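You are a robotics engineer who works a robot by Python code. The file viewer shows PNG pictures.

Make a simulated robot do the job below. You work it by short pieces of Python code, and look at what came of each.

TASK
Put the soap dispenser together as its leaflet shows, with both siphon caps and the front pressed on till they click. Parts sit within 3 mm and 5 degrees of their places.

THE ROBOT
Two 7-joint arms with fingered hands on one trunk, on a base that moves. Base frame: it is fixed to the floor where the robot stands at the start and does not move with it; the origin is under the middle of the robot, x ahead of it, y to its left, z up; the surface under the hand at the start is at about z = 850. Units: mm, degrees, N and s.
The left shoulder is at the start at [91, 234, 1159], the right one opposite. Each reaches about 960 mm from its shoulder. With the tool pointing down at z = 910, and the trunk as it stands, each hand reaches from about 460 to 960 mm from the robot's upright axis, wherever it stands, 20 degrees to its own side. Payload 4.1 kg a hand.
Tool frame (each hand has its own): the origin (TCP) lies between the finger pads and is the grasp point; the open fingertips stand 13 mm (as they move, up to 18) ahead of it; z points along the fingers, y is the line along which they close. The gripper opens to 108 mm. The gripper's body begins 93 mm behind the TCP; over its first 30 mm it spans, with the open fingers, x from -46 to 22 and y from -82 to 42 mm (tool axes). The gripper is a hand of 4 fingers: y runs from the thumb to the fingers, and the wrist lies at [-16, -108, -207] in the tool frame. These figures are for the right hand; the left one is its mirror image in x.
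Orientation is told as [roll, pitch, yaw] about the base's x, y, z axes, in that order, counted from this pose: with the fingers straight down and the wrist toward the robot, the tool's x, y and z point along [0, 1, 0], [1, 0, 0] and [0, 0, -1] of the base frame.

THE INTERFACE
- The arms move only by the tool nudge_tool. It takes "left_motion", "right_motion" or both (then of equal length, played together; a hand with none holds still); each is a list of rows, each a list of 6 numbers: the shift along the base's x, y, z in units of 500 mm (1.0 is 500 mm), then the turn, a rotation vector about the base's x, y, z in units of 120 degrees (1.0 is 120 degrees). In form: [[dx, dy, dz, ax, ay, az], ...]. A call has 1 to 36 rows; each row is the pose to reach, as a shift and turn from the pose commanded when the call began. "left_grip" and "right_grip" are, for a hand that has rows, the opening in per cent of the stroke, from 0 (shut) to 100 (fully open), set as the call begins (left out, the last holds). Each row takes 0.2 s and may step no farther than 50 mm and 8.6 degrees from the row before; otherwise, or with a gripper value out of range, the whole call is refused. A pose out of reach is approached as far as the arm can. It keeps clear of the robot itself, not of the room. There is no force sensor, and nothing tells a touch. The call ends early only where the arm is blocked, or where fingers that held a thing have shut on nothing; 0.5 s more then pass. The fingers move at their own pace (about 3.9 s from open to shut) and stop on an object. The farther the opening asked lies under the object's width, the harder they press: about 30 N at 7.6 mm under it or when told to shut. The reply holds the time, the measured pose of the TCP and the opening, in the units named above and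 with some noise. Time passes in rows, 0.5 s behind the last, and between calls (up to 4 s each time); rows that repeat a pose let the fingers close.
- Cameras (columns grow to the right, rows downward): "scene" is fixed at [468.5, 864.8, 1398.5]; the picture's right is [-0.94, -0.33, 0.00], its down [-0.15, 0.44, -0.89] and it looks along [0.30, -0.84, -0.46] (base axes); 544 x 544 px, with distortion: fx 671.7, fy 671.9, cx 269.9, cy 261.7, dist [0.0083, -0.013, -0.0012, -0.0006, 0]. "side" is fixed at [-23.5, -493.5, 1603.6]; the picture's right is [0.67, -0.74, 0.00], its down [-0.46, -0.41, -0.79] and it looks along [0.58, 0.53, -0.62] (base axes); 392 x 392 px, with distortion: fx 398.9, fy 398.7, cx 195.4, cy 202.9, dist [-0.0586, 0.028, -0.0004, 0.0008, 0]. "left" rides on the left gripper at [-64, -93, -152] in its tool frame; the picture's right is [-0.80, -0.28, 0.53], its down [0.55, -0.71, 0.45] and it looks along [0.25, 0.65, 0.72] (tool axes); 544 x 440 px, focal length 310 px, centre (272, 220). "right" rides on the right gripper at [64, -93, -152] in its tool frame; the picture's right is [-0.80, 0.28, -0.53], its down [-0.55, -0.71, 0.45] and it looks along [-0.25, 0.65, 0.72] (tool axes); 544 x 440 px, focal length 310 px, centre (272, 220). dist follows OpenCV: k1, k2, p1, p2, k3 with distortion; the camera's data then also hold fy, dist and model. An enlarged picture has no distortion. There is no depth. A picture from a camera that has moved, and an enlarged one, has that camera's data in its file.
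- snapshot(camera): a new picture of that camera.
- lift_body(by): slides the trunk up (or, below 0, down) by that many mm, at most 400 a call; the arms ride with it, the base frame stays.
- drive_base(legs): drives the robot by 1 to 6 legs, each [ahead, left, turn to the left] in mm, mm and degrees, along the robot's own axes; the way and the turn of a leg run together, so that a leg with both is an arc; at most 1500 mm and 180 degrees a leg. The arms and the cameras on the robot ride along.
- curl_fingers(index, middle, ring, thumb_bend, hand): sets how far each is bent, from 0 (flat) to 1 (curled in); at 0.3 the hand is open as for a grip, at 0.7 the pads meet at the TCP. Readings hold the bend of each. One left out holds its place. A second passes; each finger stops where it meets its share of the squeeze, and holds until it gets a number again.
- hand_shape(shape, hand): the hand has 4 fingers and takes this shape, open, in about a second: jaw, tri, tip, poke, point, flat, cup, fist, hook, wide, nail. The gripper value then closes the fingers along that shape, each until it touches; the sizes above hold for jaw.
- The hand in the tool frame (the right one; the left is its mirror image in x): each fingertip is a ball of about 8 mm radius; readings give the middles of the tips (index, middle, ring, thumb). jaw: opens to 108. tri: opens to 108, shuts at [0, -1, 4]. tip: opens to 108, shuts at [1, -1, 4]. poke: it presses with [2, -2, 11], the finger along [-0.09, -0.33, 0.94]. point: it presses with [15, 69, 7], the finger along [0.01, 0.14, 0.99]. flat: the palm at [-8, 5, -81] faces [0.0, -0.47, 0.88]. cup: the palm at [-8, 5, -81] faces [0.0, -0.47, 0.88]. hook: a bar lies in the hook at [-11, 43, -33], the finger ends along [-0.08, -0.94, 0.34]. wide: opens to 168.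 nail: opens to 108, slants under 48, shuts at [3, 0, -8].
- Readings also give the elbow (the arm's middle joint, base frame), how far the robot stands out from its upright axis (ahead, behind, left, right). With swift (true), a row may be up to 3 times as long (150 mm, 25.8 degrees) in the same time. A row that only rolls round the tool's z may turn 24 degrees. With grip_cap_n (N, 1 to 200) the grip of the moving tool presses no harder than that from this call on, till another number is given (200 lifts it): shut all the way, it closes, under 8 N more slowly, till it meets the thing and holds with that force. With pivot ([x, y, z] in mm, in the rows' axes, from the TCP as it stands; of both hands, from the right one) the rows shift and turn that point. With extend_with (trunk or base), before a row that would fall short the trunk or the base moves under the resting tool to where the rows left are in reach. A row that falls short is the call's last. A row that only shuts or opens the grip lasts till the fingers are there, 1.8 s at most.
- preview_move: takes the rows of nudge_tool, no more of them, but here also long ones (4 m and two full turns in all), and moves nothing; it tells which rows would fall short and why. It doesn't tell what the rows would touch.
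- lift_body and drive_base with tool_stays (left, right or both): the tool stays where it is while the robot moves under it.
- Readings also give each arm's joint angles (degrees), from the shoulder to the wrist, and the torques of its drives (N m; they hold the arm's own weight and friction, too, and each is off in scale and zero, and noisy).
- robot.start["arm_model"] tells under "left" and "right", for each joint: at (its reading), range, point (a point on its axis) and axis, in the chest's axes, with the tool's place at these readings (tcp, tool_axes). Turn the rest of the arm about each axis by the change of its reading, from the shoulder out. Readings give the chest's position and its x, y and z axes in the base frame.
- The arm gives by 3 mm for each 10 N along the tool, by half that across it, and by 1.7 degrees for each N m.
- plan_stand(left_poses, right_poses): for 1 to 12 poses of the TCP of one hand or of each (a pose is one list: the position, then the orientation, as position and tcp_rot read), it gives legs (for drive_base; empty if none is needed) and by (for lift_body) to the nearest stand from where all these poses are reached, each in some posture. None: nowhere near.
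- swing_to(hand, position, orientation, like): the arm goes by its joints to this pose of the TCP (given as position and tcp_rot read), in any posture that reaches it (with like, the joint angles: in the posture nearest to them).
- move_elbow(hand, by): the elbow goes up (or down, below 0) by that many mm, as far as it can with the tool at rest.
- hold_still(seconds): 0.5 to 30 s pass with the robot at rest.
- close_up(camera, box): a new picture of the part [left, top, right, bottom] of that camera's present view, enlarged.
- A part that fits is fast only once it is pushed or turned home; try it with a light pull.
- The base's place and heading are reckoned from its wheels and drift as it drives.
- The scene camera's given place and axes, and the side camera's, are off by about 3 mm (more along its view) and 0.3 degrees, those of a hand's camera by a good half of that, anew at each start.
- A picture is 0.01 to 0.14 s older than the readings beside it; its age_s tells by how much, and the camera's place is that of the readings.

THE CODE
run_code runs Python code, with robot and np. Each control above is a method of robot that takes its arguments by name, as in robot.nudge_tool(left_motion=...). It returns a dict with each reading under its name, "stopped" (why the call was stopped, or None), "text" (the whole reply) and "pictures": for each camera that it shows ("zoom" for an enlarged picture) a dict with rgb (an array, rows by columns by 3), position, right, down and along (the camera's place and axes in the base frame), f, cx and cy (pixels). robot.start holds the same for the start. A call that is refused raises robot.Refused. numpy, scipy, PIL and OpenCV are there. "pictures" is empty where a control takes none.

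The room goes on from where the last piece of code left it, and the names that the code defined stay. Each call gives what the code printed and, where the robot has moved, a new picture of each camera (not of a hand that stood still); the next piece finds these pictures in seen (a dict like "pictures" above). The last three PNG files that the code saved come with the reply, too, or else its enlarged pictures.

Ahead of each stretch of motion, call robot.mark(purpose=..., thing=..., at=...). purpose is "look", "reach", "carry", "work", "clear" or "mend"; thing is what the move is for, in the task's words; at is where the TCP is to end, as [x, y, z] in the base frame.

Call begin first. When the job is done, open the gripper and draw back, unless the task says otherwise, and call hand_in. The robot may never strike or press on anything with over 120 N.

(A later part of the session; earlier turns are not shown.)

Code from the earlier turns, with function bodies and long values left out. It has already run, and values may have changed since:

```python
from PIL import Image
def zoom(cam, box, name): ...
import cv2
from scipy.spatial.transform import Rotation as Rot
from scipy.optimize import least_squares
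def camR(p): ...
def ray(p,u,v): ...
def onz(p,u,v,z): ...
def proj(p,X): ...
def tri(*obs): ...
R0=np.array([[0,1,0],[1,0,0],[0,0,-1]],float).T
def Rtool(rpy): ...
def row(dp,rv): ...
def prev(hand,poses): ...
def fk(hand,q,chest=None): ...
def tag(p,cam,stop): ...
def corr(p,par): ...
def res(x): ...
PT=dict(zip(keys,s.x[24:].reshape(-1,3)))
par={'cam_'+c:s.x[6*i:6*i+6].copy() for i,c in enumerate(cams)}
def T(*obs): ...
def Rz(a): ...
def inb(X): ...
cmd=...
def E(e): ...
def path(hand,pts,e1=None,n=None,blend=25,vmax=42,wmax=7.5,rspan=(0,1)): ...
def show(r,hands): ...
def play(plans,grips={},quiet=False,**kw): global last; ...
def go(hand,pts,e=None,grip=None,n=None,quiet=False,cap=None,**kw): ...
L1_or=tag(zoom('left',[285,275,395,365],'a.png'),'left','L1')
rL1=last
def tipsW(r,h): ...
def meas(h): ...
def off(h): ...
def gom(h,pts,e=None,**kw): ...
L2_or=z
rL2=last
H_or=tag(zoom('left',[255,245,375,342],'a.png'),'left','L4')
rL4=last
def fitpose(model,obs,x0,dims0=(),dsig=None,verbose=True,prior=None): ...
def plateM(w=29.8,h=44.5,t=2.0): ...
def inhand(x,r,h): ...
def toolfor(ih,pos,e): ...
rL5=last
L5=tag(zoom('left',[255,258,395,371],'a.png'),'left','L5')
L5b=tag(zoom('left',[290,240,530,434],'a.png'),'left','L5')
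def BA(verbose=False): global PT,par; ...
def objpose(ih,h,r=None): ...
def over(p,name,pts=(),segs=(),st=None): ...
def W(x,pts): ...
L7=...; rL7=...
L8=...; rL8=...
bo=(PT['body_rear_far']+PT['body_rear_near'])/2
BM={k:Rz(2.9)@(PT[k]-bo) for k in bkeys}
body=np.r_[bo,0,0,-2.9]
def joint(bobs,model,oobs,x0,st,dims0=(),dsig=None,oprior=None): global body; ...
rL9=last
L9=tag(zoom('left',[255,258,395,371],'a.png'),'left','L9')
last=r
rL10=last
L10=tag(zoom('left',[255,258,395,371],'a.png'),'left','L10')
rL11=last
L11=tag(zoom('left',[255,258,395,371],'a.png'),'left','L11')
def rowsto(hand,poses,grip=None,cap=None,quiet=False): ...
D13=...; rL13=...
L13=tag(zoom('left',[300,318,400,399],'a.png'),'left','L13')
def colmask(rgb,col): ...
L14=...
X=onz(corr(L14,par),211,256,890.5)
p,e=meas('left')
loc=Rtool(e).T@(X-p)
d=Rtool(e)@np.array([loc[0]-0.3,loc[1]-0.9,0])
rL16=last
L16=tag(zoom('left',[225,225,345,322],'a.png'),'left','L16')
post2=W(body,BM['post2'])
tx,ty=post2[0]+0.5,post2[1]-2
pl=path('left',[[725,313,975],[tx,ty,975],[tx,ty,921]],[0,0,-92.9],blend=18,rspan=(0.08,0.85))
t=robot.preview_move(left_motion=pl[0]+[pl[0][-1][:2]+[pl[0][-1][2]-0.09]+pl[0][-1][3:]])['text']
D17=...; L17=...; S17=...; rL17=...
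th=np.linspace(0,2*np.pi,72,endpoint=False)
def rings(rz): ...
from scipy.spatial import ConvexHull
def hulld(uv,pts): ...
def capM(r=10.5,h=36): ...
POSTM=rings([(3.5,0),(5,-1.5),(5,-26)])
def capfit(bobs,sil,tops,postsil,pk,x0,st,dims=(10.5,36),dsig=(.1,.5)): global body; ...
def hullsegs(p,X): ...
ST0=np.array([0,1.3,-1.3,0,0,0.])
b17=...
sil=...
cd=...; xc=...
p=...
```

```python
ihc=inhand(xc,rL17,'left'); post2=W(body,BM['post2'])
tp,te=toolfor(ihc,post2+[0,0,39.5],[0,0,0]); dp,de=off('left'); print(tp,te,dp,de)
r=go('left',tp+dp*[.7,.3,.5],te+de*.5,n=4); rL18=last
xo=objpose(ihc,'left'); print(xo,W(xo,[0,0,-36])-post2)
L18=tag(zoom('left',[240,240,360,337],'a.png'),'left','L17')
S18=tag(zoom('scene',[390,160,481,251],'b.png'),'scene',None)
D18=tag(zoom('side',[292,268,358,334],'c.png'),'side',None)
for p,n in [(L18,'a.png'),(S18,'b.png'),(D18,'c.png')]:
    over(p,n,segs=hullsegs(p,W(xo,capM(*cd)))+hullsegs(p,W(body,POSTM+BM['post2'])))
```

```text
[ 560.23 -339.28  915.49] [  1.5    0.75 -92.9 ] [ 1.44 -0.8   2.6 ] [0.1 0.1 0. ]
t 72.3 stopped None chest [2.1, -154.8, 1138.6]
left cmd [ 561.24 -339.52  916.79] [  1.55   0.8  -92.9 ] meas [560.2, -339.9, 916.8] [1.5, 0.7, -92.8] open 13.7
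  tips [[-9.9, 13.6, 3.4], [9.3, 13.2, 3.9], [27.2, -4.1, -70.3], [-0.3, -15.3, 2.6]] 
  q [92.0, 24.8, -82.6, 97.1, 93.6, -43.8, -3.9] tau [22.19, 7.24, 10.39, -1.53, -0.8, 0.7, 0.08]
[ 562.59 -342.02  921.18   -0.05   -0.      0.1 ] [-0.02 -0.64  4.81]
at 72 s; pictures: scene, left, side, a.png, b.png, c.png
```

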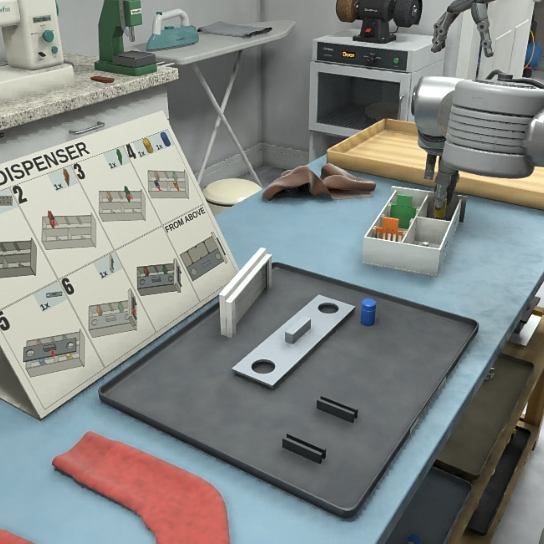

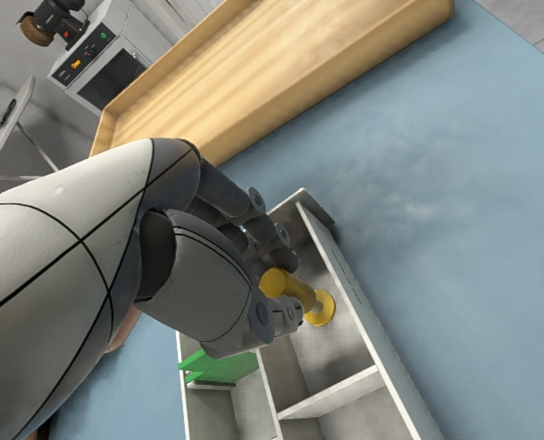

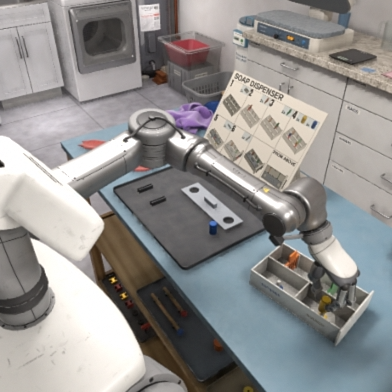

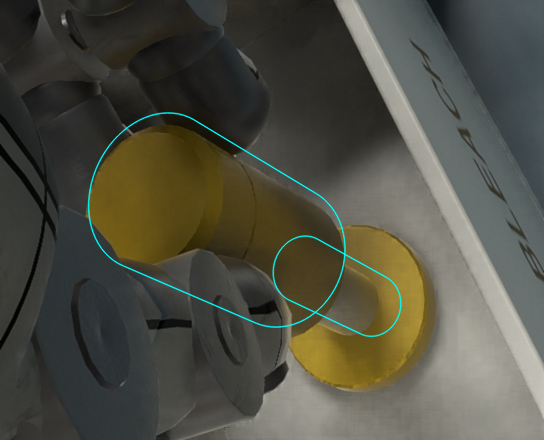

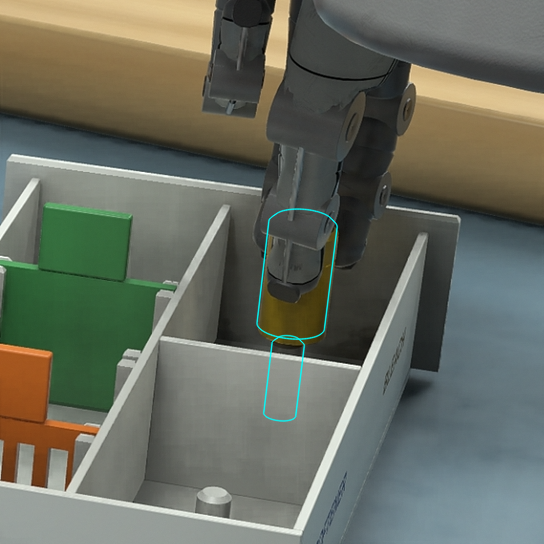

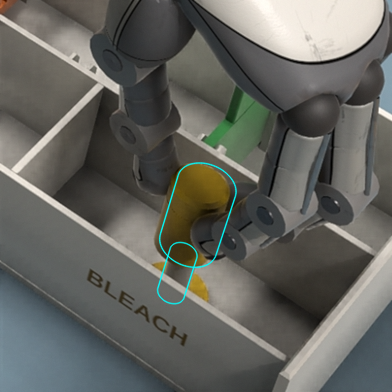

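```python
MOUNT={}
for h in ['left','right']:
    p=robot.start['pictures'][h]; Rt=Rtool(robot.start[h+'_tcp_rot'])
    MOUNT[h]=(Rt.T@(p['position']-np.array(robot.start[h+'_position'])),Rt.T@camR(p).T)
def rpic(p,h='left'):
    Rt=camR(p).T@MOUNT[h][1].T
    return {h+'_position':p['position']-Rt@MOUNT[h][0],h+'_tcp_rot':Rot.from_matrix(Rt@R0.T).as_euler('xyz',degrees=True)}
for p,r_ in [(L1_or,rL1),(L2_or,rL2),(H_or,rL4),(L5,rL5),(L8,rL8),(L11,rL11),(L17,rL17),(L18,rL18)]:
    q=rpic(p); print(q['left_position']-r_['left_position'],q['left_tcp_rot']-r_['left_tcp_rot'],q['left_position'])
ihc=inhand(xc,rpic(L17),'left')
xo=objpose(ihc,'left',rpic(L18)); print(xo,W(xo,[0,0,-36])-post2)
L18n=tag(zoom('left',[240,240,360,337],'a.png'),'left','L17'); print(rpic(L18n))
for p,n in [(L18,'a.png'),(S18,'b.png'),(D18,'c.png')]:
    over(p,n,segs=hullsegs(p,W(xo,capM(*cd)))+hullsegs(p,W(body,POSTM+BM['post2'])))
```

```text
[ 2.   -2.89 -1.49] [-0.18 -0.06 -0.23] [609.1  235.91 973.91]
[-0.95 -2.39 -1.87] [-0.03  0.06 -0.21] [610.85 234.41 915.13]
[ 0.75 -2.09 -2.66] [-0.13  0.13 -0.33] [607.05 233.81 983.04]
[ 0.17 -1.33 -2.02] [-0.05  0.03 -0.17] [ 631.07 -218.83  969.68]
[ 0.82 -2.26 -0.89] [-0.21  0.08 -0.15] [ 625.12 -331.56  974.71]
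[ 0.87 -2.65 -2.28] [-0.22  0.13 -0.28] [ 625.37 -335.05  966.12]
[ 2.07 -3.25 -2.18] [-0.15 -0.04 -0.2 ] [ 562.67 -345.85  916.22]
[ 2.78 -1.46 -1.78] [-0.11  0.05 -0.17] [ 562.98 -341.36  915.02]
[ 563.23 -340.27  921.56    0.04   -0.05    0.13] [0.65 1.16 5.19]
{'left_position': array([ 562.98, -341.36,  915.02]), 'left_tcp_rot': array([  1.39,   0.75, -92.97])}
at 72 s; pictures: a.png, b.png, c.png
```

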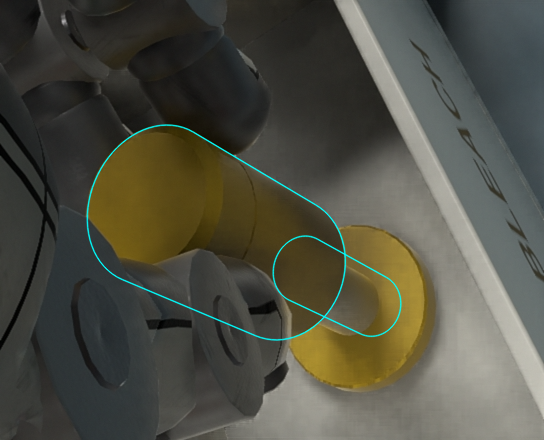

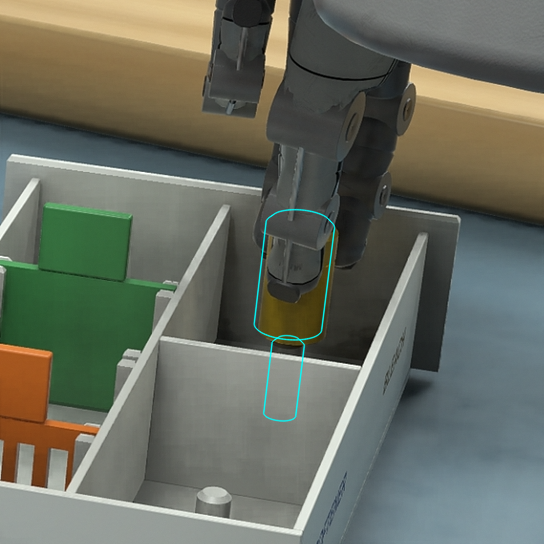

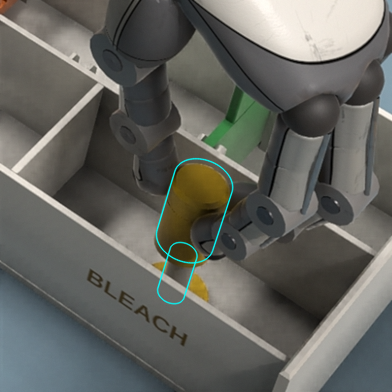

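```python
from scipy.ndimage import map_coordinates
def chroma(rgb,col):
    f=cv2.GaussianBlur(rgb.astype(np.float32),(0,0),0.8)
    if col=='y': return ((f[...,0]+f[...,1])/2-f[...,2])/((f[...,0]+f[...,1])/2+8)
    return (f[...,2]-(f[...,0]+f[...,1])/2)/(f[...,2]+8)
def autosil(p,xo,col,rng=8,thr=None,st=None):
    q=dict(p)
    if st and p.get('stop'): q['stop']=st
    uv=proj(corr(q,par),W(xo,capM(*cd))); v=uv[ConvexHull(uv).vertices]; v=np.r_[v,v[:1]]
    d=np.r_[0,np.cumsum(np.linalg.norm(np.diff(v,axis=0),axis=1))]; ss=np.linspace(0,d[-1],48,endpoint=False)
    at=lambda s:np.c_[np.interp(s%d[-1],d,v[:,0]),np.interp(s%d[-1],d,v[:,1])]
    C=at(ss); Tn=at(ss+2)-at(ss-2); N=np.c_[Tn[:,1],-Tn[:,0]]; N/=np.linalg.norm(N,axis=1)[:,None]
    N*=np.sign(((C-C.mean(0))*N).sum(1))[:,None]
    ch=chroma(p['rgb'],col); thr=thr or (0.45 if col=='y' else 0.33); t=np.arange(-rng,rng+.1,.25); out=[]
    for c,n in zip(C,N):
        pr=map_coordinates(ch,[c[1]+t*n[1],c[0]+t*n[0]],order=1)
        k=np.where((pr[:-1]>thr)&(pr[1:]<=thr))[0]
        if len(k)==1 and pr[0]>thr and pr[-1]<thr: out.append(c+n*t[k[0]])
    return np.array(out)
def showpts(p,pts,name):
    im=np.array(Image.open(name)) 
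    for u in pts: cv2.circle(im,tuple(int(round(v*16)) for v in u),16,(255,0,255),-1,cv2.LINE_AA,4)
    Image.fromarray(im).save(name)
xs=np.array([562.4,-340.8,920,0,0,0.])
silL=autosil(L18,xo,'y',5)
tag(L18,'left','L18')
for it,rng in enumerate([7,3]):
    sil=[(L18,silL),(S18,autosil(S18,xs,'y',rng)),(D18,autosil(D18,xs,'y',rng))]
    xs,cd2=capfit(b17,sil,[],[(L18,[(345,257),(365,268),(325,324),(338,331)])],'post2',xs[:5],'L18',cd,(.1,.2))
for (p,pts),n in zip(sil,['a.png','b.png','c.png']):
    over(p,n,segs=hullsegs(p,W(xs,capM(*cd)))+hullsegs(p,W(body,POSTM+BM['post2']))); showpts(p,pts,n)
```

```text
body [ 603.44 -163.13  901.06    0.      0.     -2.81] stop [ 0.62  2.7   4.81 -0.02  0.04 -0.03] 
cap [ 562.2  -340.29  919.92   -2.4    -0.14   10.04   36.3 ] rms 1.583984010329244 max 6.11157564071407
cap bottom - post top [-0.35 -0.58  3.28]
body [ 603.44 -163.14  901.06    0.      0.     -2.81] stop [ 0.66  2.72  4.87 -0.02  0.04 -0.03] 
cap [ 562.12 -340.09  919.88   -3.45   -0.28   10.07   36.38] rms 1.285887141831445 max 6.166679839475658
cap bottom - post top [-0.33 -1.04  3.19]
at 72 s; pictures: a.png, b.png, c.png
```

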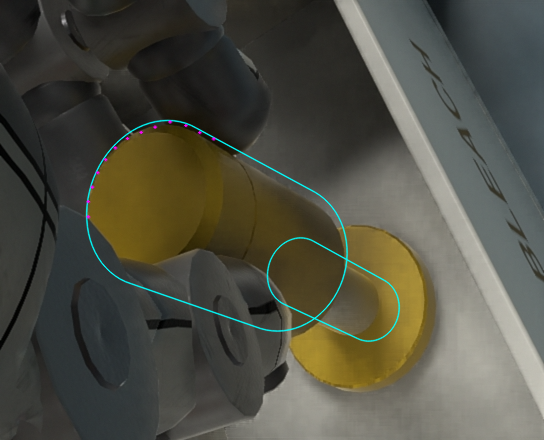

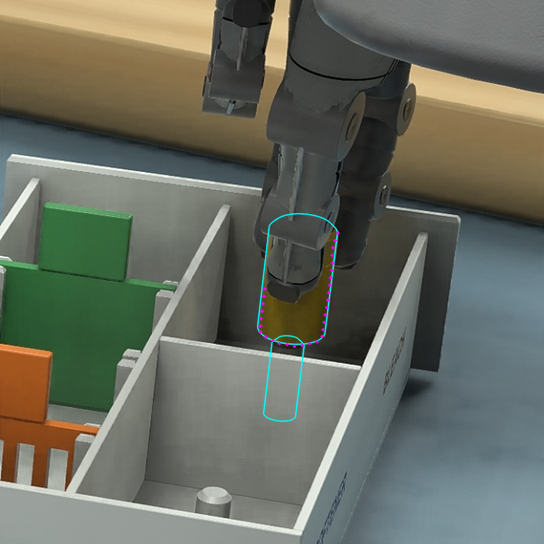

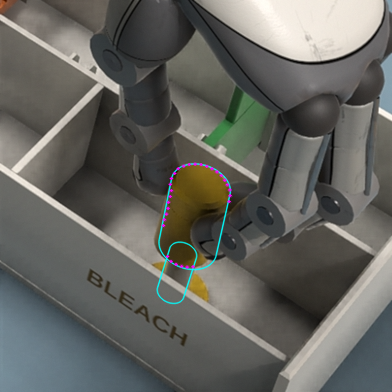

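```python
silY=[(87,210),(100,168),(135,134),(165,125),(200,136),(260,171),(310,201),(335,228),(345,260),(337,298),(315,324)]
sil=[(L18,silY),(S18,[(257,328),(325,330),(337,235),(290,346)]),(D18,[(156,237),(177,175),(235,187),(206,162),(188,266)])]
xs,cd2=capfit(b17,sil,[(L18,148,197)],[(L18,[(345,257),(365,268),(325,324),(338,331)])],'post2',np.array([562.4,-340.8,920,0,0]),'L18',cd,(.05,.2))
for (p,pts),n in zip(sil,['a.png','b.png','c.png']):
    over(p,n,segs=hullsegs(p,W(xs,capM(*cd)))+hullsegs(p,W(body,POSTM+BM['post2'])))
def big(p,box,name,k=4,g=0.7):
    a=(255*(p['rgb'][box[1]:box[3],box[0]:box[2]]/255.)**g).astype(np.uint8)
    Image.fromarray(cv2.resize(a,None,fx=k,fy=k,interpolation=cv2.INTER_CUBIC)).save(name)
big(D18,[120,150,280,310],'d.png')
```

```text
body [ 603.35 -163.31  901.06    0.      0.     -2.82] stop [ 0.01  0.7  -1.27 -0.01  0.01  0.03] 
cap [ 562.75 -341.31  920.45    0.41    0.18   10.44   36.17] rms 1.308019713383069 max 4.388400371554269
cap bottom - post top [0.12 0.35 3.9 ]
at 72 s; pictures: b.png, c.png, d.png
```

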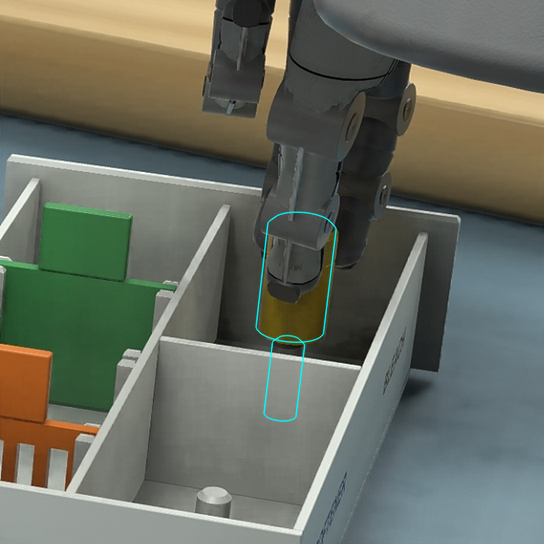

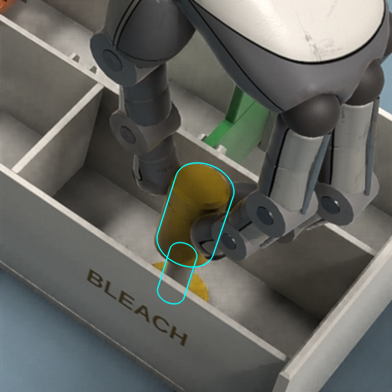

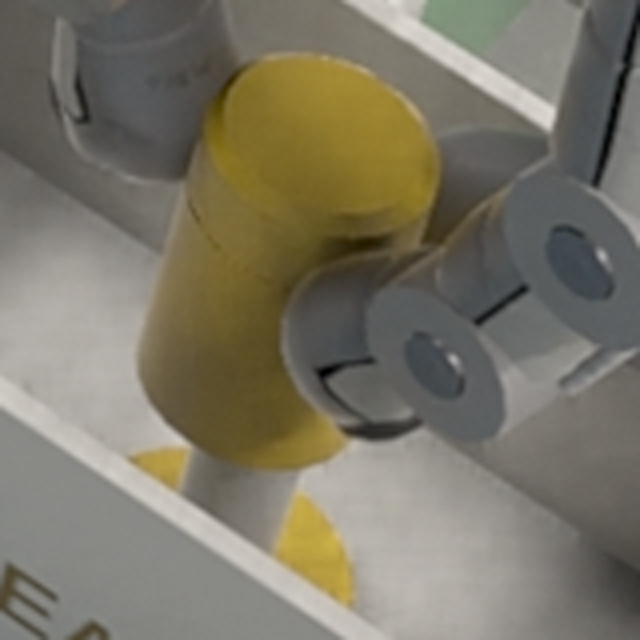

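```python
sil[2]=(D18,[(154.2,240),(170.7,177),(229.3,193),(199,163.2),(186,267.3)])
xs,cd2=capfit(b17,sil,[(L18,148,197)],[(L18,[(345,257),(365,268),(325,324),(338,331)])],'post2',xs[:5],'L18',cd,(.05,.2))
err=W(xs,[0,0,-36])-W(body,BM['post2']); err=np.clip(err*[1,1,0],-1.5,1.5)
p0,e0=cmd['left']; zoffY=xs[2]-p0[2]; p1=p0-err
r=rowsto('left',[(p1+[0,0,-z],e0) for z in [0.5,2,4,6,9,13,17,21,23]])
L19=tag(zoom('left',[240,240,360,337],'a.png'),'left','L19')
D19=tag(zoom('side',[292,268,358,334],'c.png'),'side',None)
print('cap top expected',cmd['left'][0][2]+zoffY)
```

```text
body [ 603.39 -163.23  901.06    0.      0.     -2.82] stop [ 1.07  1.6  -0.48 -0.01  0.04 -0.  ] 
cap [ 562.11 -340.04  919.7    -0.34   -0.24   10.43   36.22] rms 1.0396124761761607 max 3.0126576414431767
cap bottom - post top [-0.3   1.07  3.11]
t 74.6 stopped None chest [3.4, -155.8, 1141.3]
left cmd [ 561.54 -340.59  893.79] [  1.55   0.8  -92.9 ] meas [561.1, -339.8, 892.7] [1.5, 0.7, -92.9] open 13.6
  tips [[-9.7, 13.6, 3.5], [9.3, 13.2, 3.9], [27.2, -4.1, -70.3], [-0.3, -15.3, 2.6]] 
  q [90.3, 23.7, -84.4, 96.2, 91.7, -41.9, -4.0] tau [21.73, 8.47, 9.43, -0.41, -0.86, 0.53, 0.09]
cap top expected 896.7026202406208
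at 75 s; pictures: scene, left, side, a.png, c.png
```

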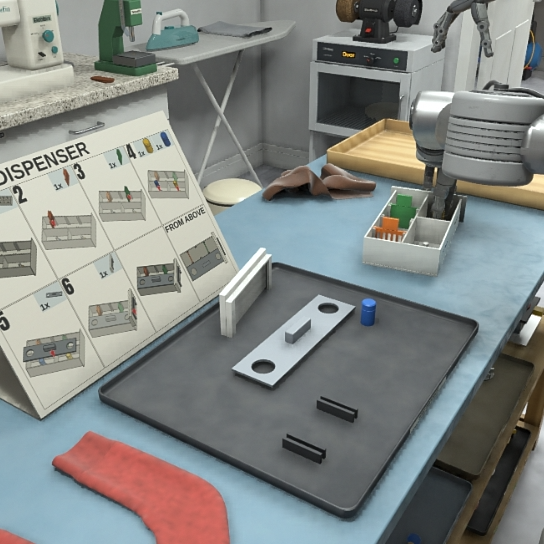

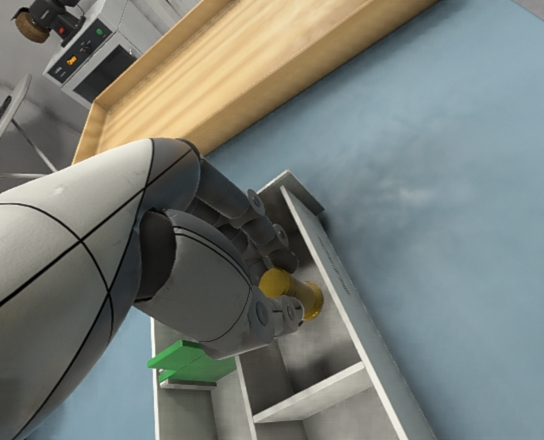

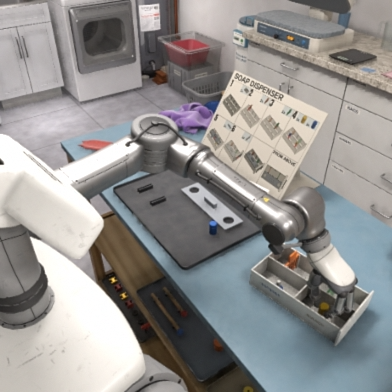

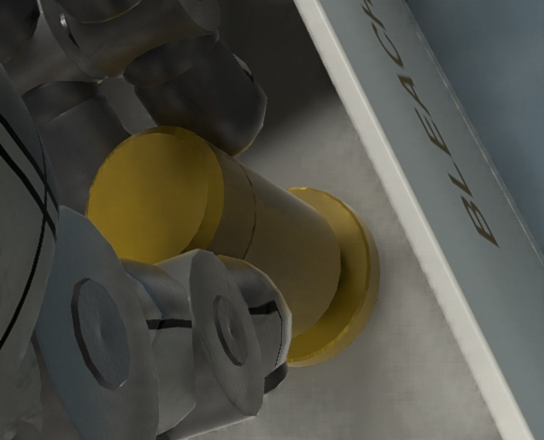

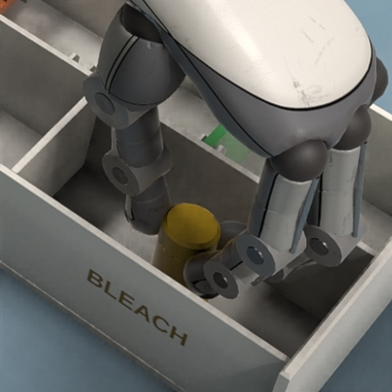

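```python
def jac(hand,r):
    q=np.array(r[hand+'_joint angles'],float); p,_,_=fk(hand,q,r); J=[]
    for i in range(7):
        q2=q.copy(); q2[i]+=0.1; J.append((fk(hand,q2,r)[0]-p)/np.radians(0.1)/1000)
    return np.array(J)
def force(hand,r,r0):
    d=np.array(r[hand+'_joint torques'])-np.array(r0[hand+'_joint torques'])
    w=1/np.array([1,1,.7,.7,.15,.15,.1])
    return -np.linalg.lstsq(jac(hand,r)*w[:,None],d*w,rcond=None)[0]
rfree=last
robot.mark(purpose='work',thing='yellow siphon cap',at=[561.5,-340.6,883])
r=go('left',[561.5,-340.6,883],n=6,cap=22)
print('F',force('left',last,rfree))
L20=tag(zoom('left',[240,240,360,337],'a.png'),'left','L20')
D20=tag(zoom('side',[292,268,358,334],'c.png'),'side',None)
S20=tag(zoom('scene',[390,160,481,251],'b.png'),'scene',None)
```

```text
t 76.3 stopped None chest [2.8, -154.5, 1140.9]
left cmd [ 561.5 -340.6  883. ] [  1.55   0.8  -92.9 ] meas [561.1, -341.7, 888.4] [1.7, 0.6, -92.8] open 12.0
  tips [[-8.9, 12.2, 4.1], [9.2, 12.8, 2.9], [27.2, -4.1, -70.3], [-0.3, -15.3, 2.6]] 
  q [89.8, 23.4, -84.7, 96.0, 91.0, -41.5, -3.9] tau [17.03, 4.7, 4.22, -0.01, 0.09, -0.68, 0.07]
F [ 1.92  0.31 11.49]
at 76 s; pictures: scene, left, side, a.png, c.png, b.png
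```

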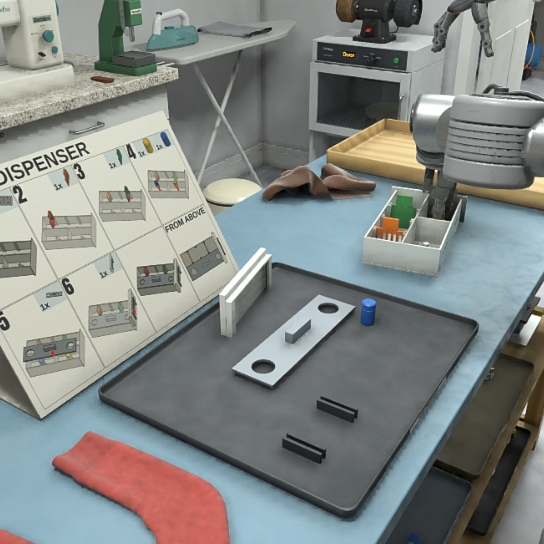

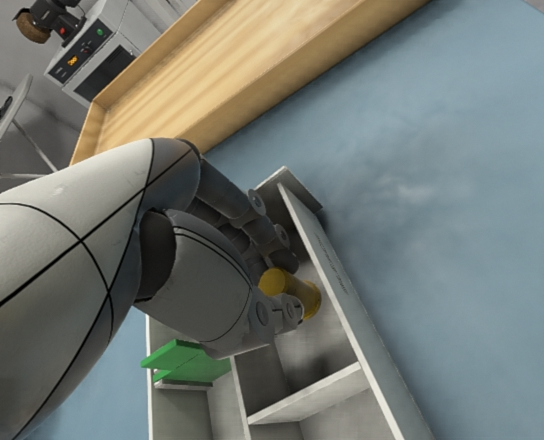

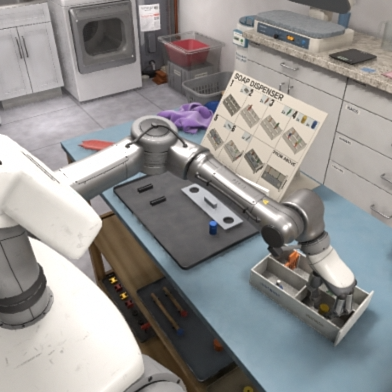

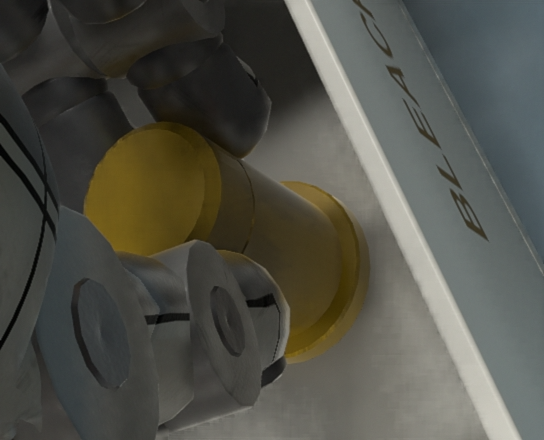

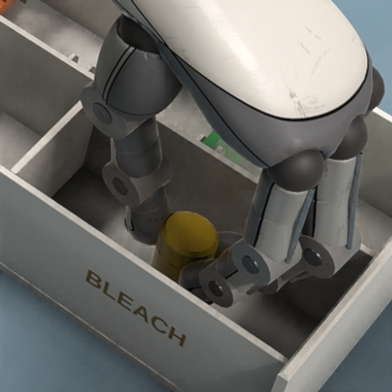

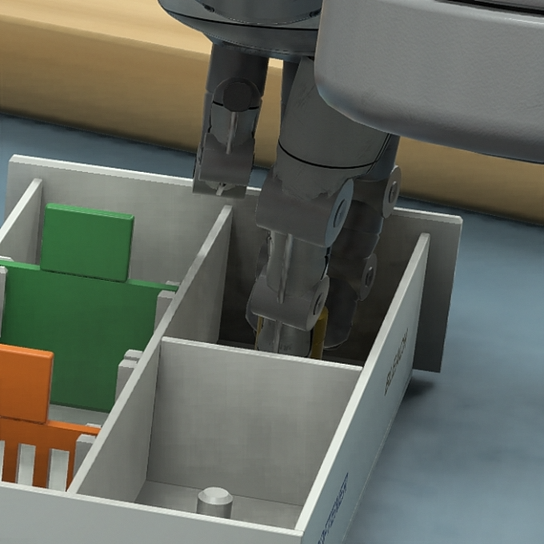

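```python
def fitcircle(p,pts,c0,r0,fix='xy'):
    q=corr(p,par)
    def res(x): return np.r_[hulld(proj(q,rings([(x[3],0)])+x[:3]),pts),(x[:2]-c0[:2])/0.2]
    s=least_squares(res,np.r_[c0,r0]); return s.x,np.abs(s.fun).max()
post2=W(body,BM['post2'])
print('disc',fitcircle(L17,[(375,257),(425,280),(443,335),(420,393),(370,420),(325,402),(297,345)],post2+[0,0,-24],15))
print('post foot',fitcircle(L17,[(386,312),(395,335),(385,360),(365,367)],post2+[0,0,-24],5))
p1=W(np.r_[bo,0,0,-2.9],BM['post1'])
print('disc blue',fitcircle(L5b,[(245,118),(285,154),(324,118),(290,82),(313,143)],p1+[0,0,-24],15))
def zaxis(p,u,v,c):
    o,d=ray(corr(p,par),u,v); t=(c[:2]-o[:2])@d[:2]/(d[:2]@d[:2]); return o+t*d
print(zaxis(D19,194,223,post2),zaxis(D20,191,232,post2),post2)
big(L20,[230,150,390,370],'a.png',k=3); big(D20,[120,170,280,330],'b.png')
```

```text
disc (array([ 562.54, -341.34,  858.65,   12.67]), np.float64(1.671565270033284))
post foot (array([ 562.65, -341.27,  858.85,    4.83]), np.float64(0.5426870843436404))
disc blue (array([ 567.43, -221.52,  856.16,   13.11]), np.float64(0.7944349124846042))
[ 562.72 -341.93  897.27] [ 562.71 -341.88  891.85] [ 562.56 -341.32  880.37]
at 76 s; pictures: a.png, b.png
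```

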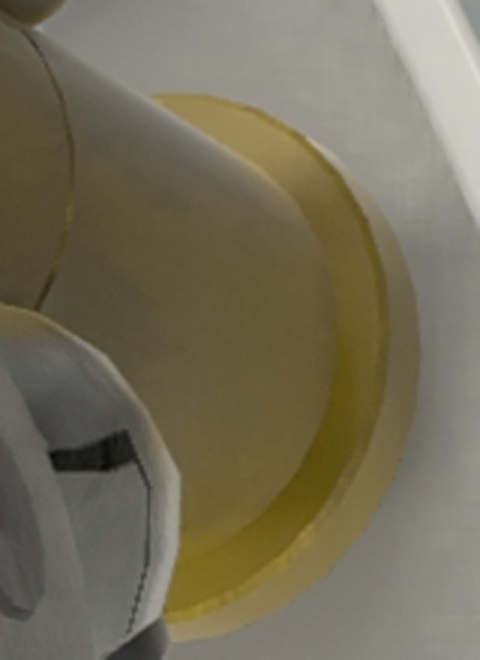

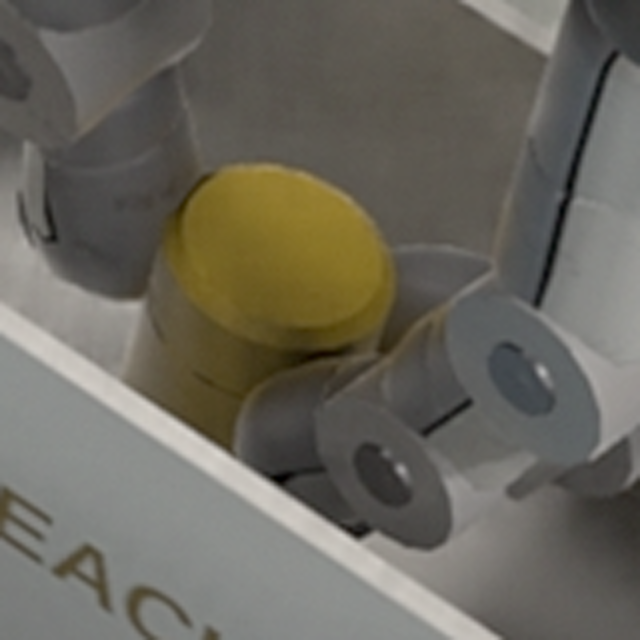

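```python
r=go('left',[561.7,-340.6,878],n=3); print('F',force('left',last,rfree))
Da=tag(zoom('side',[292,268,358,334],'d.png'),'side',None)
r=go('left',[561.7,-340.6,893],n=5); print('F',force('left',last,rfree))
L21=tag(zoom('left',[240,240,360,337],'a.png'),'left','L21')
D21=tag(zoom('side',[292,268,358,334],'c.png'),'side',None)
S21=tag(zoom('scene',[390,160,481,251],'b.png'),'scene',None)
Image.fromarray(np.hstack([D20['rgb'],Da['rgb'],D21['rgb']])).save('c.png')
```

```text
t 77.4 stopped None chest [0.9, -154.7, 1141.0]
left cmd [ 561.7 -340.6  878. ] [  1.55   0.8  -92.9 ] meas [562.4, -340.6, 887.0] [1.7, 0.6, -92.9] open 12.1
  tips [[-8.9, 12.2, 4.1], [9.2, 12.8, 2.9], [27.2, -4.1, -70.3], [-0.3, -15.3, 2.6]] 
  q [89.6, 23.3, -84.6, 95.5, 91.1, -41.6, -4.4] tau [13.06, 3.55, 1.08, -0.77, 0.1, -1.24, -0.06]
F [-0.17  2.07 20.07]
t 78.9 stopped None chest [3.7, -153.8, 1142.8]
left cmd [ 561.7 -340.6  893. ] [  1.55   0.8  -92.9 ] meas [561.4, -341.7, 892.8] [1.5, 0.8, -92.8] open 11.4
  tips [[-8.9, 12.2, 4.1], [8.9, 14.5, 4.0], [27.2, -4.1, -70.3], [0.2, -13.6, 3.3]] 
  q [90.1, 23.5, -84.1, 96.0, 91.5, -42.3, -4.1] tau [23.81, 7.43, 11.01, -1.35, -0.88, 1.01, 0.04]
F [-0.08  1.31 -2.27]
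at 79 s; pictures: scene, left, side, a.png, b.png, c.png
```

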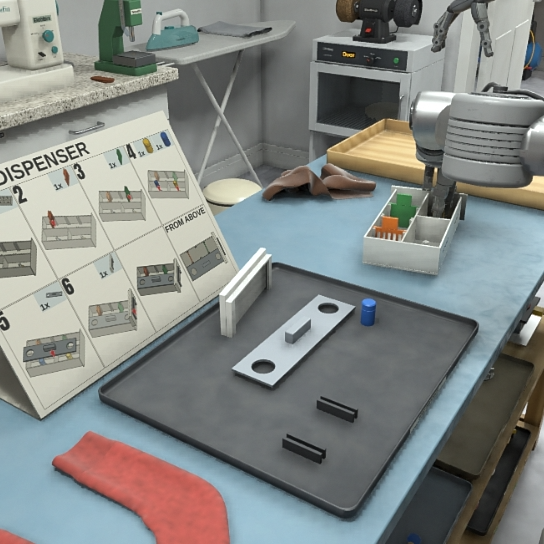

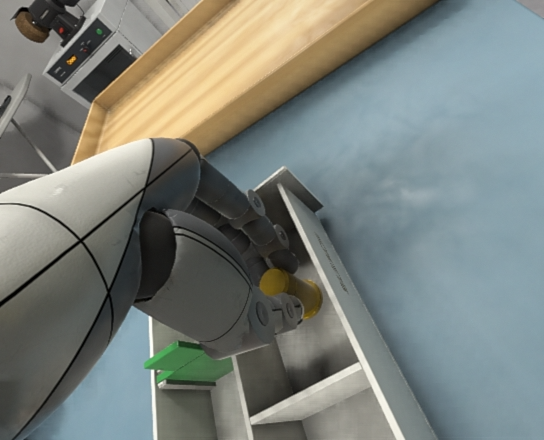

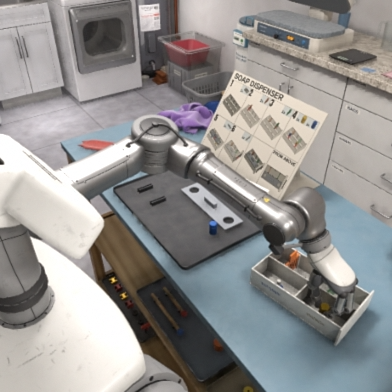

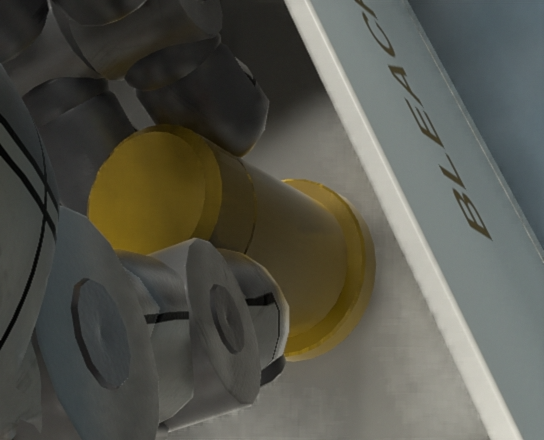

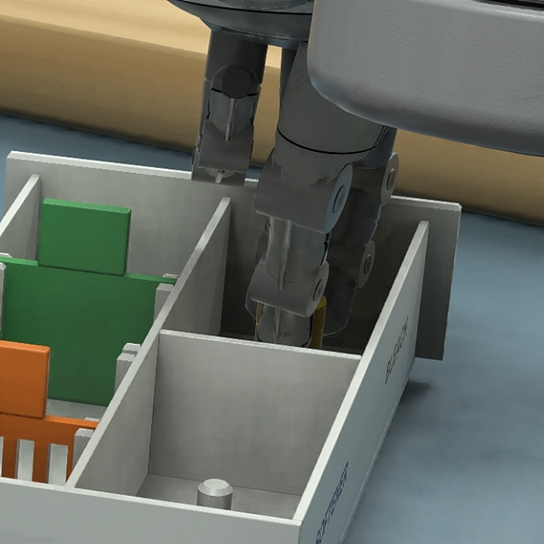

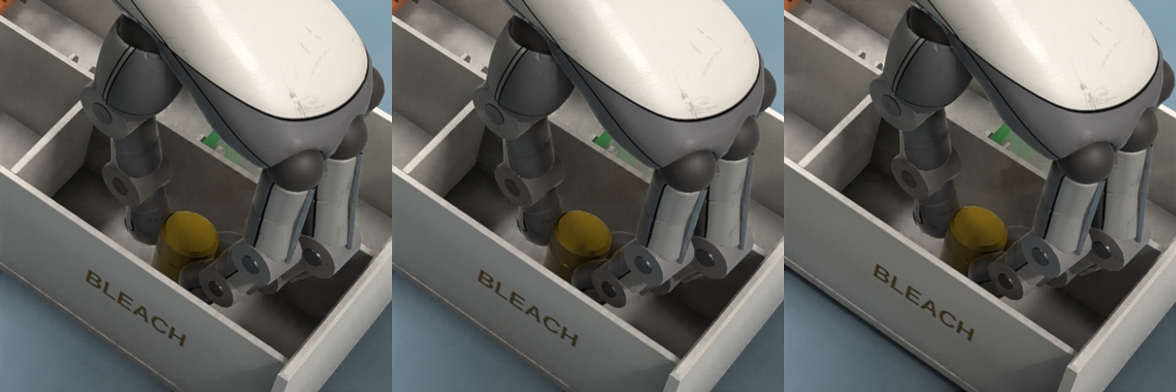

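```python
r=go('left',[561.7,-340.6,888.3],n=2,quiet=True)
robot.mark(purpose='clear',thing='yellow siphon cap',at=[562,-341,965])
r=go('left',[561.7,-340.6,888.8],grip=34,n=3)
if last['left_opening']>26:
    bc=PT['blue']
    robot.mark(purpose='reach',thing='blue siphon cap',at=[float(bc[0]),float(bc[1]),886])
    r=go('left',[[561.7,-340.6,965],[bc[0],bc[1]-1,965],[bc[0],bc[1]-1,918]],[0,0,-92.9],blend=16,grip=40)
    L22=tag(zoom('left',[245,250,365,347],'a.png'),'left','L22')
    S22=tag(zoom('scene',[325,265,416,356],'b.png'),'scene',None)
    D22=tag(zoom('side',[245,230,375,360],'c.png'),'side',None)
```

```text
t 81.7 stopped None chest [3.5, -153.7, 1142.9]
left cmd [ 561.7 -340.6  888.8] [  1.55   0.8  -92.9 ] meas [561.2, -342.1, 889.5] [1.5, 0.9, -92.9] open 35.7
  tips [[-8.9, 24.7, 4.0], [9.1, 24.9, 3.2], [26.5, -6.5, -59.7], [2.3, -26.0, 3.6]] 
  q [89.7, 23.3, -84.3, 95.8, 91.1, -42.1, -4.0] tau [22.69, 7.02, 9.82, -0.98, -0.93, 0.62, 0.11]
t 85.2 stopped None chest [3.4, -153.6, 1141.3]
left cmd [617.46  22.54 918.  ] [  0.    0.  -92.9] meas [616.9, 22.6, 916.6] [0.3, 0.1, -92.8] open 39.9
  tips [[-8.7, 27.3, 4.2], [9.6, 27.9, 4.0], [26.5, -6.5, -59.7], [1.8, -28.0, 2.4]] 
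  q [76.1, 63.8, -71.8, 102.8, 118.2, -57.6, -46.8] tau [21.01, 8.54, 9.55, -0.21, -0.38, 0.52, 0.2]
at 85 s; pictures: scene, left, side, a.png, b.png, c.png
```

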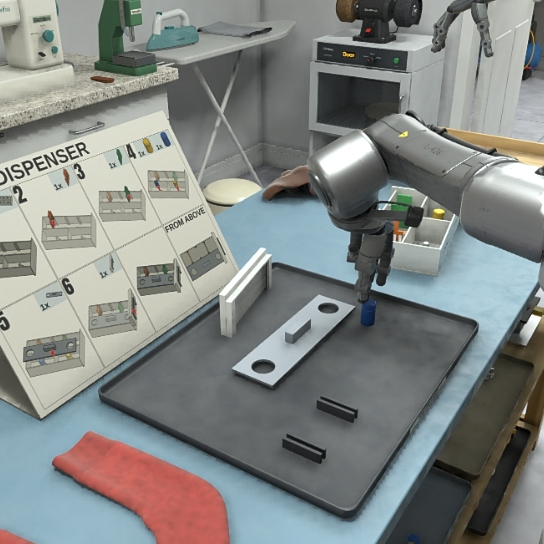

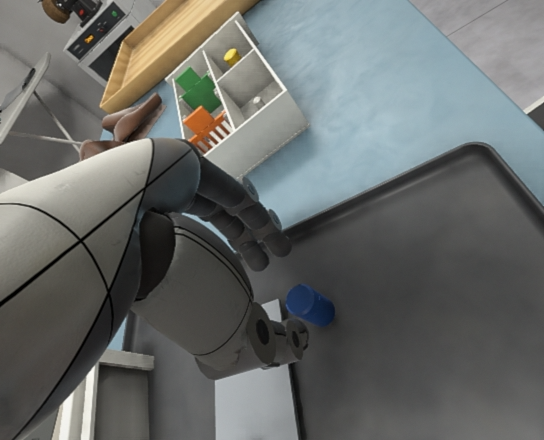

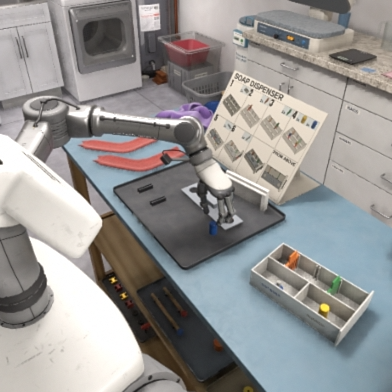

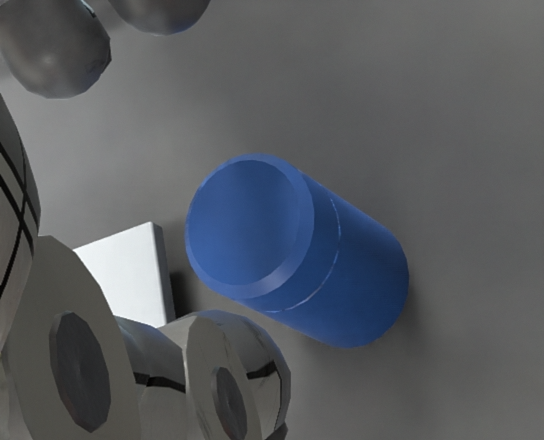

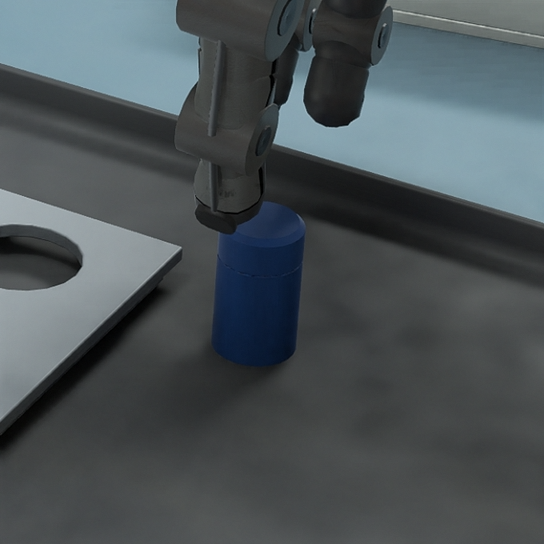

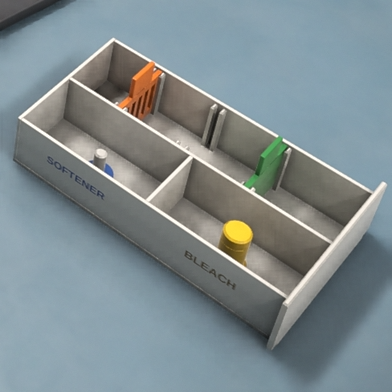

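```python
# mount from the mean of many readings
pairs=[(L1_or,rL1),(L2_or,rL2),(H_or,rL4),(L5,rL5),(L7,rL7),(L8,rL8),(L9,rL9),(L10,rL10),(L11,rL11),(L13,rL13),(L16,rL16),(L17,rL17),(L18,rL18),(L22,last)]
mt=np.mean([Rtool(r_['left_tcp_rot']).T@(p['position']-np.array(r_['left_position'])) for p,r_ in pairs],0)
mr=Rot.from_matrix([Rtool(r_['left_tcp_rot']).T@camR(p).T for p,r_ in pairs]).mean().as_matrix(); MOUNT['left']=(mt,mr); print(mt)
X=onz(corr(L22,par),245,222,890.2); q=rpic(L22); loc=Rtool(q['left_tcp_rot']).T@(X-q['left_position']); print(X,loc,onz(corr(S22,par),263,220,890.2))
d=Rtool(cmd['left'][1])@np.array([loc[0]-0.3,loc[1]-0.5,0])
if np.abs(d).max()<5:
    g=np.r_[(cmd['left'][0]+d)[:2],886.5]
    r=go('left',g,n=4)
    z=tag(zoom('left',[225,225,345,322],'a.png'),'left','L23')
    m=np.argwhere(colmask(z['rgb'],'b')).mean(0); m0=np.argwhere(colmask(L14['rgb'],'y')).mean(0); print(m,m0)
    if np.linalg.norm(m-m0)<35:
        r=go('left',g,grip=0,cap=10,n=1)
        z=tag(zoom('left',[225,225,345,322],'b.png'),'left','L23')
```

```text
[ -64.8   -92.12 -152.  ]
[615.4  22.5 890.2] [-1.22  0.03 24.85] [617.28  24.28 890.2 ]
t 86.4 stopped None chest [3.5, -153.7, 1141.3]
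left cmd [615.96  23.09 886.5 ] [  0.    0.  -92.9] meas [615.3, 22.5, 885.6] [0.1, 0.1, -92.8] open 39.9
  tips [[-8.7, 27.3, 4.2], [9.6, 27.9, 4.0], [26.5, -6.5, -59.7], [1.8, -28.0, 2.4]] 
  q [73.4, 62.7, -72.6, 102.8, 115.9, -55.7, -47.5] tau [20.96, 9.69, 9.79, -0.27, -0.35, 0.45, 0.2]
[316.23 272.68] [293.73 275.11]
t 88.3 stopped None chest [3.3, -153.8, 1141.3]
left cmd [615.96  23.09 886.5 ] [  0.    0.  -92.9] meas [613.7, 21.8, 884.4] [0.1, 0.1, -92.8] open 13.6
  tips [[-9.9, 9.8, 3.6], [10.4, 14.3, 3.5], [27.5, -6.7, -66.0], [0.1, -17.5, 3.5]] 
  q [73.4, 62.7, -72.6, 102.8, 116.0, -55.7, -47.4] tau [20.48, 8.89, 10.02, 0.07, -0.24, 0.44, 0.05]
at 88 s; pictures: scene, left, side, a.png, b.png
```

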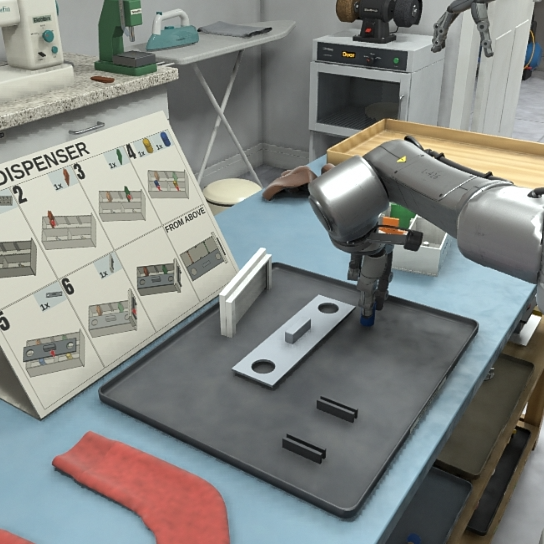

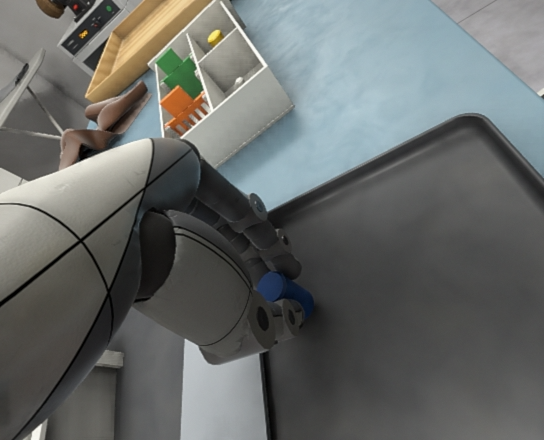

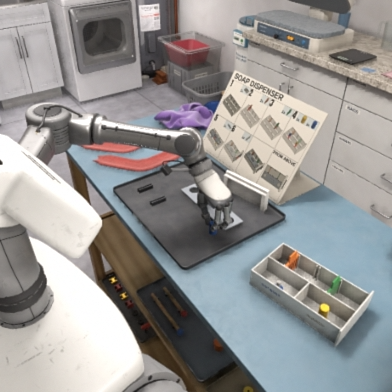

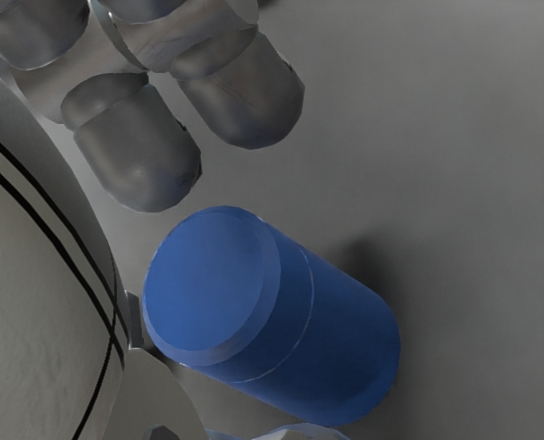

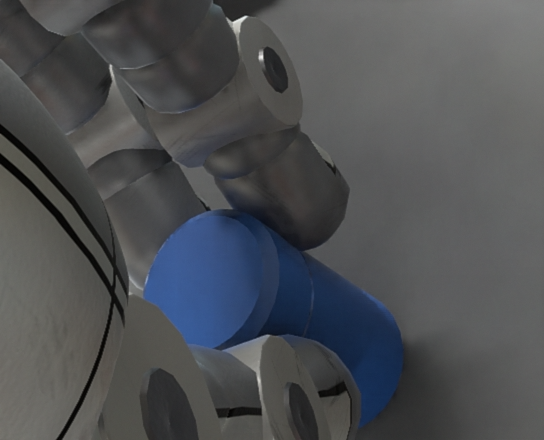

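```python
post1=W(body,BM['post1']); print(post1)
robot.mark(purpose='carry',thing='blue siphon cap',at=[float(post1[0]),float(post1[1]),888])
tx,ty=post1[0]-2.5,post1[1]-2.5
r=go('left',[[616,23,962],[tx,ty,962],[tx,ty,920]],[0.5,0.3,-92.9],blend=14,vmax=36); rL24=last
L24=tag(zoom('left',[240,240,360,337],'a.png'),'left','L24')
S24=tag(zoom('scene',[375,185,466,276],'b.png'),'scene',None)
D24=tag(zoom('side',[247,243,313,309],'c.png'),'side',None)
big(D24,[0,0,392,392],'c.png',k=2,g=0.8)
```

```text
[ 568.8  -221.45  880.16]
t 91.6 stopped None chest [3.8, -154.9, 1140.2]
left cmd [ 566.3  -223.95  920.  ] [  0.5   0.3 -92.9] meas [564.5, -223.4, 919.9] [0.5, 0.2, -92.7] open 14.3
  tips [[-10.6, 9.4, 4.4], [9.3, 13.0, 4.1], [26.6, -4.4, -70.8], [0.5, -18.3, 2.6]] 
  q [87.6, 40.4, -81.3, 108.2, 97.9, -44.3, -11.1] tau [21.84, 7.81, 9.62, -0.11, -0.72, 0.72, 0.12]
at 92 s; pictures: scene, left, side, a.png, b.png, c.png
```

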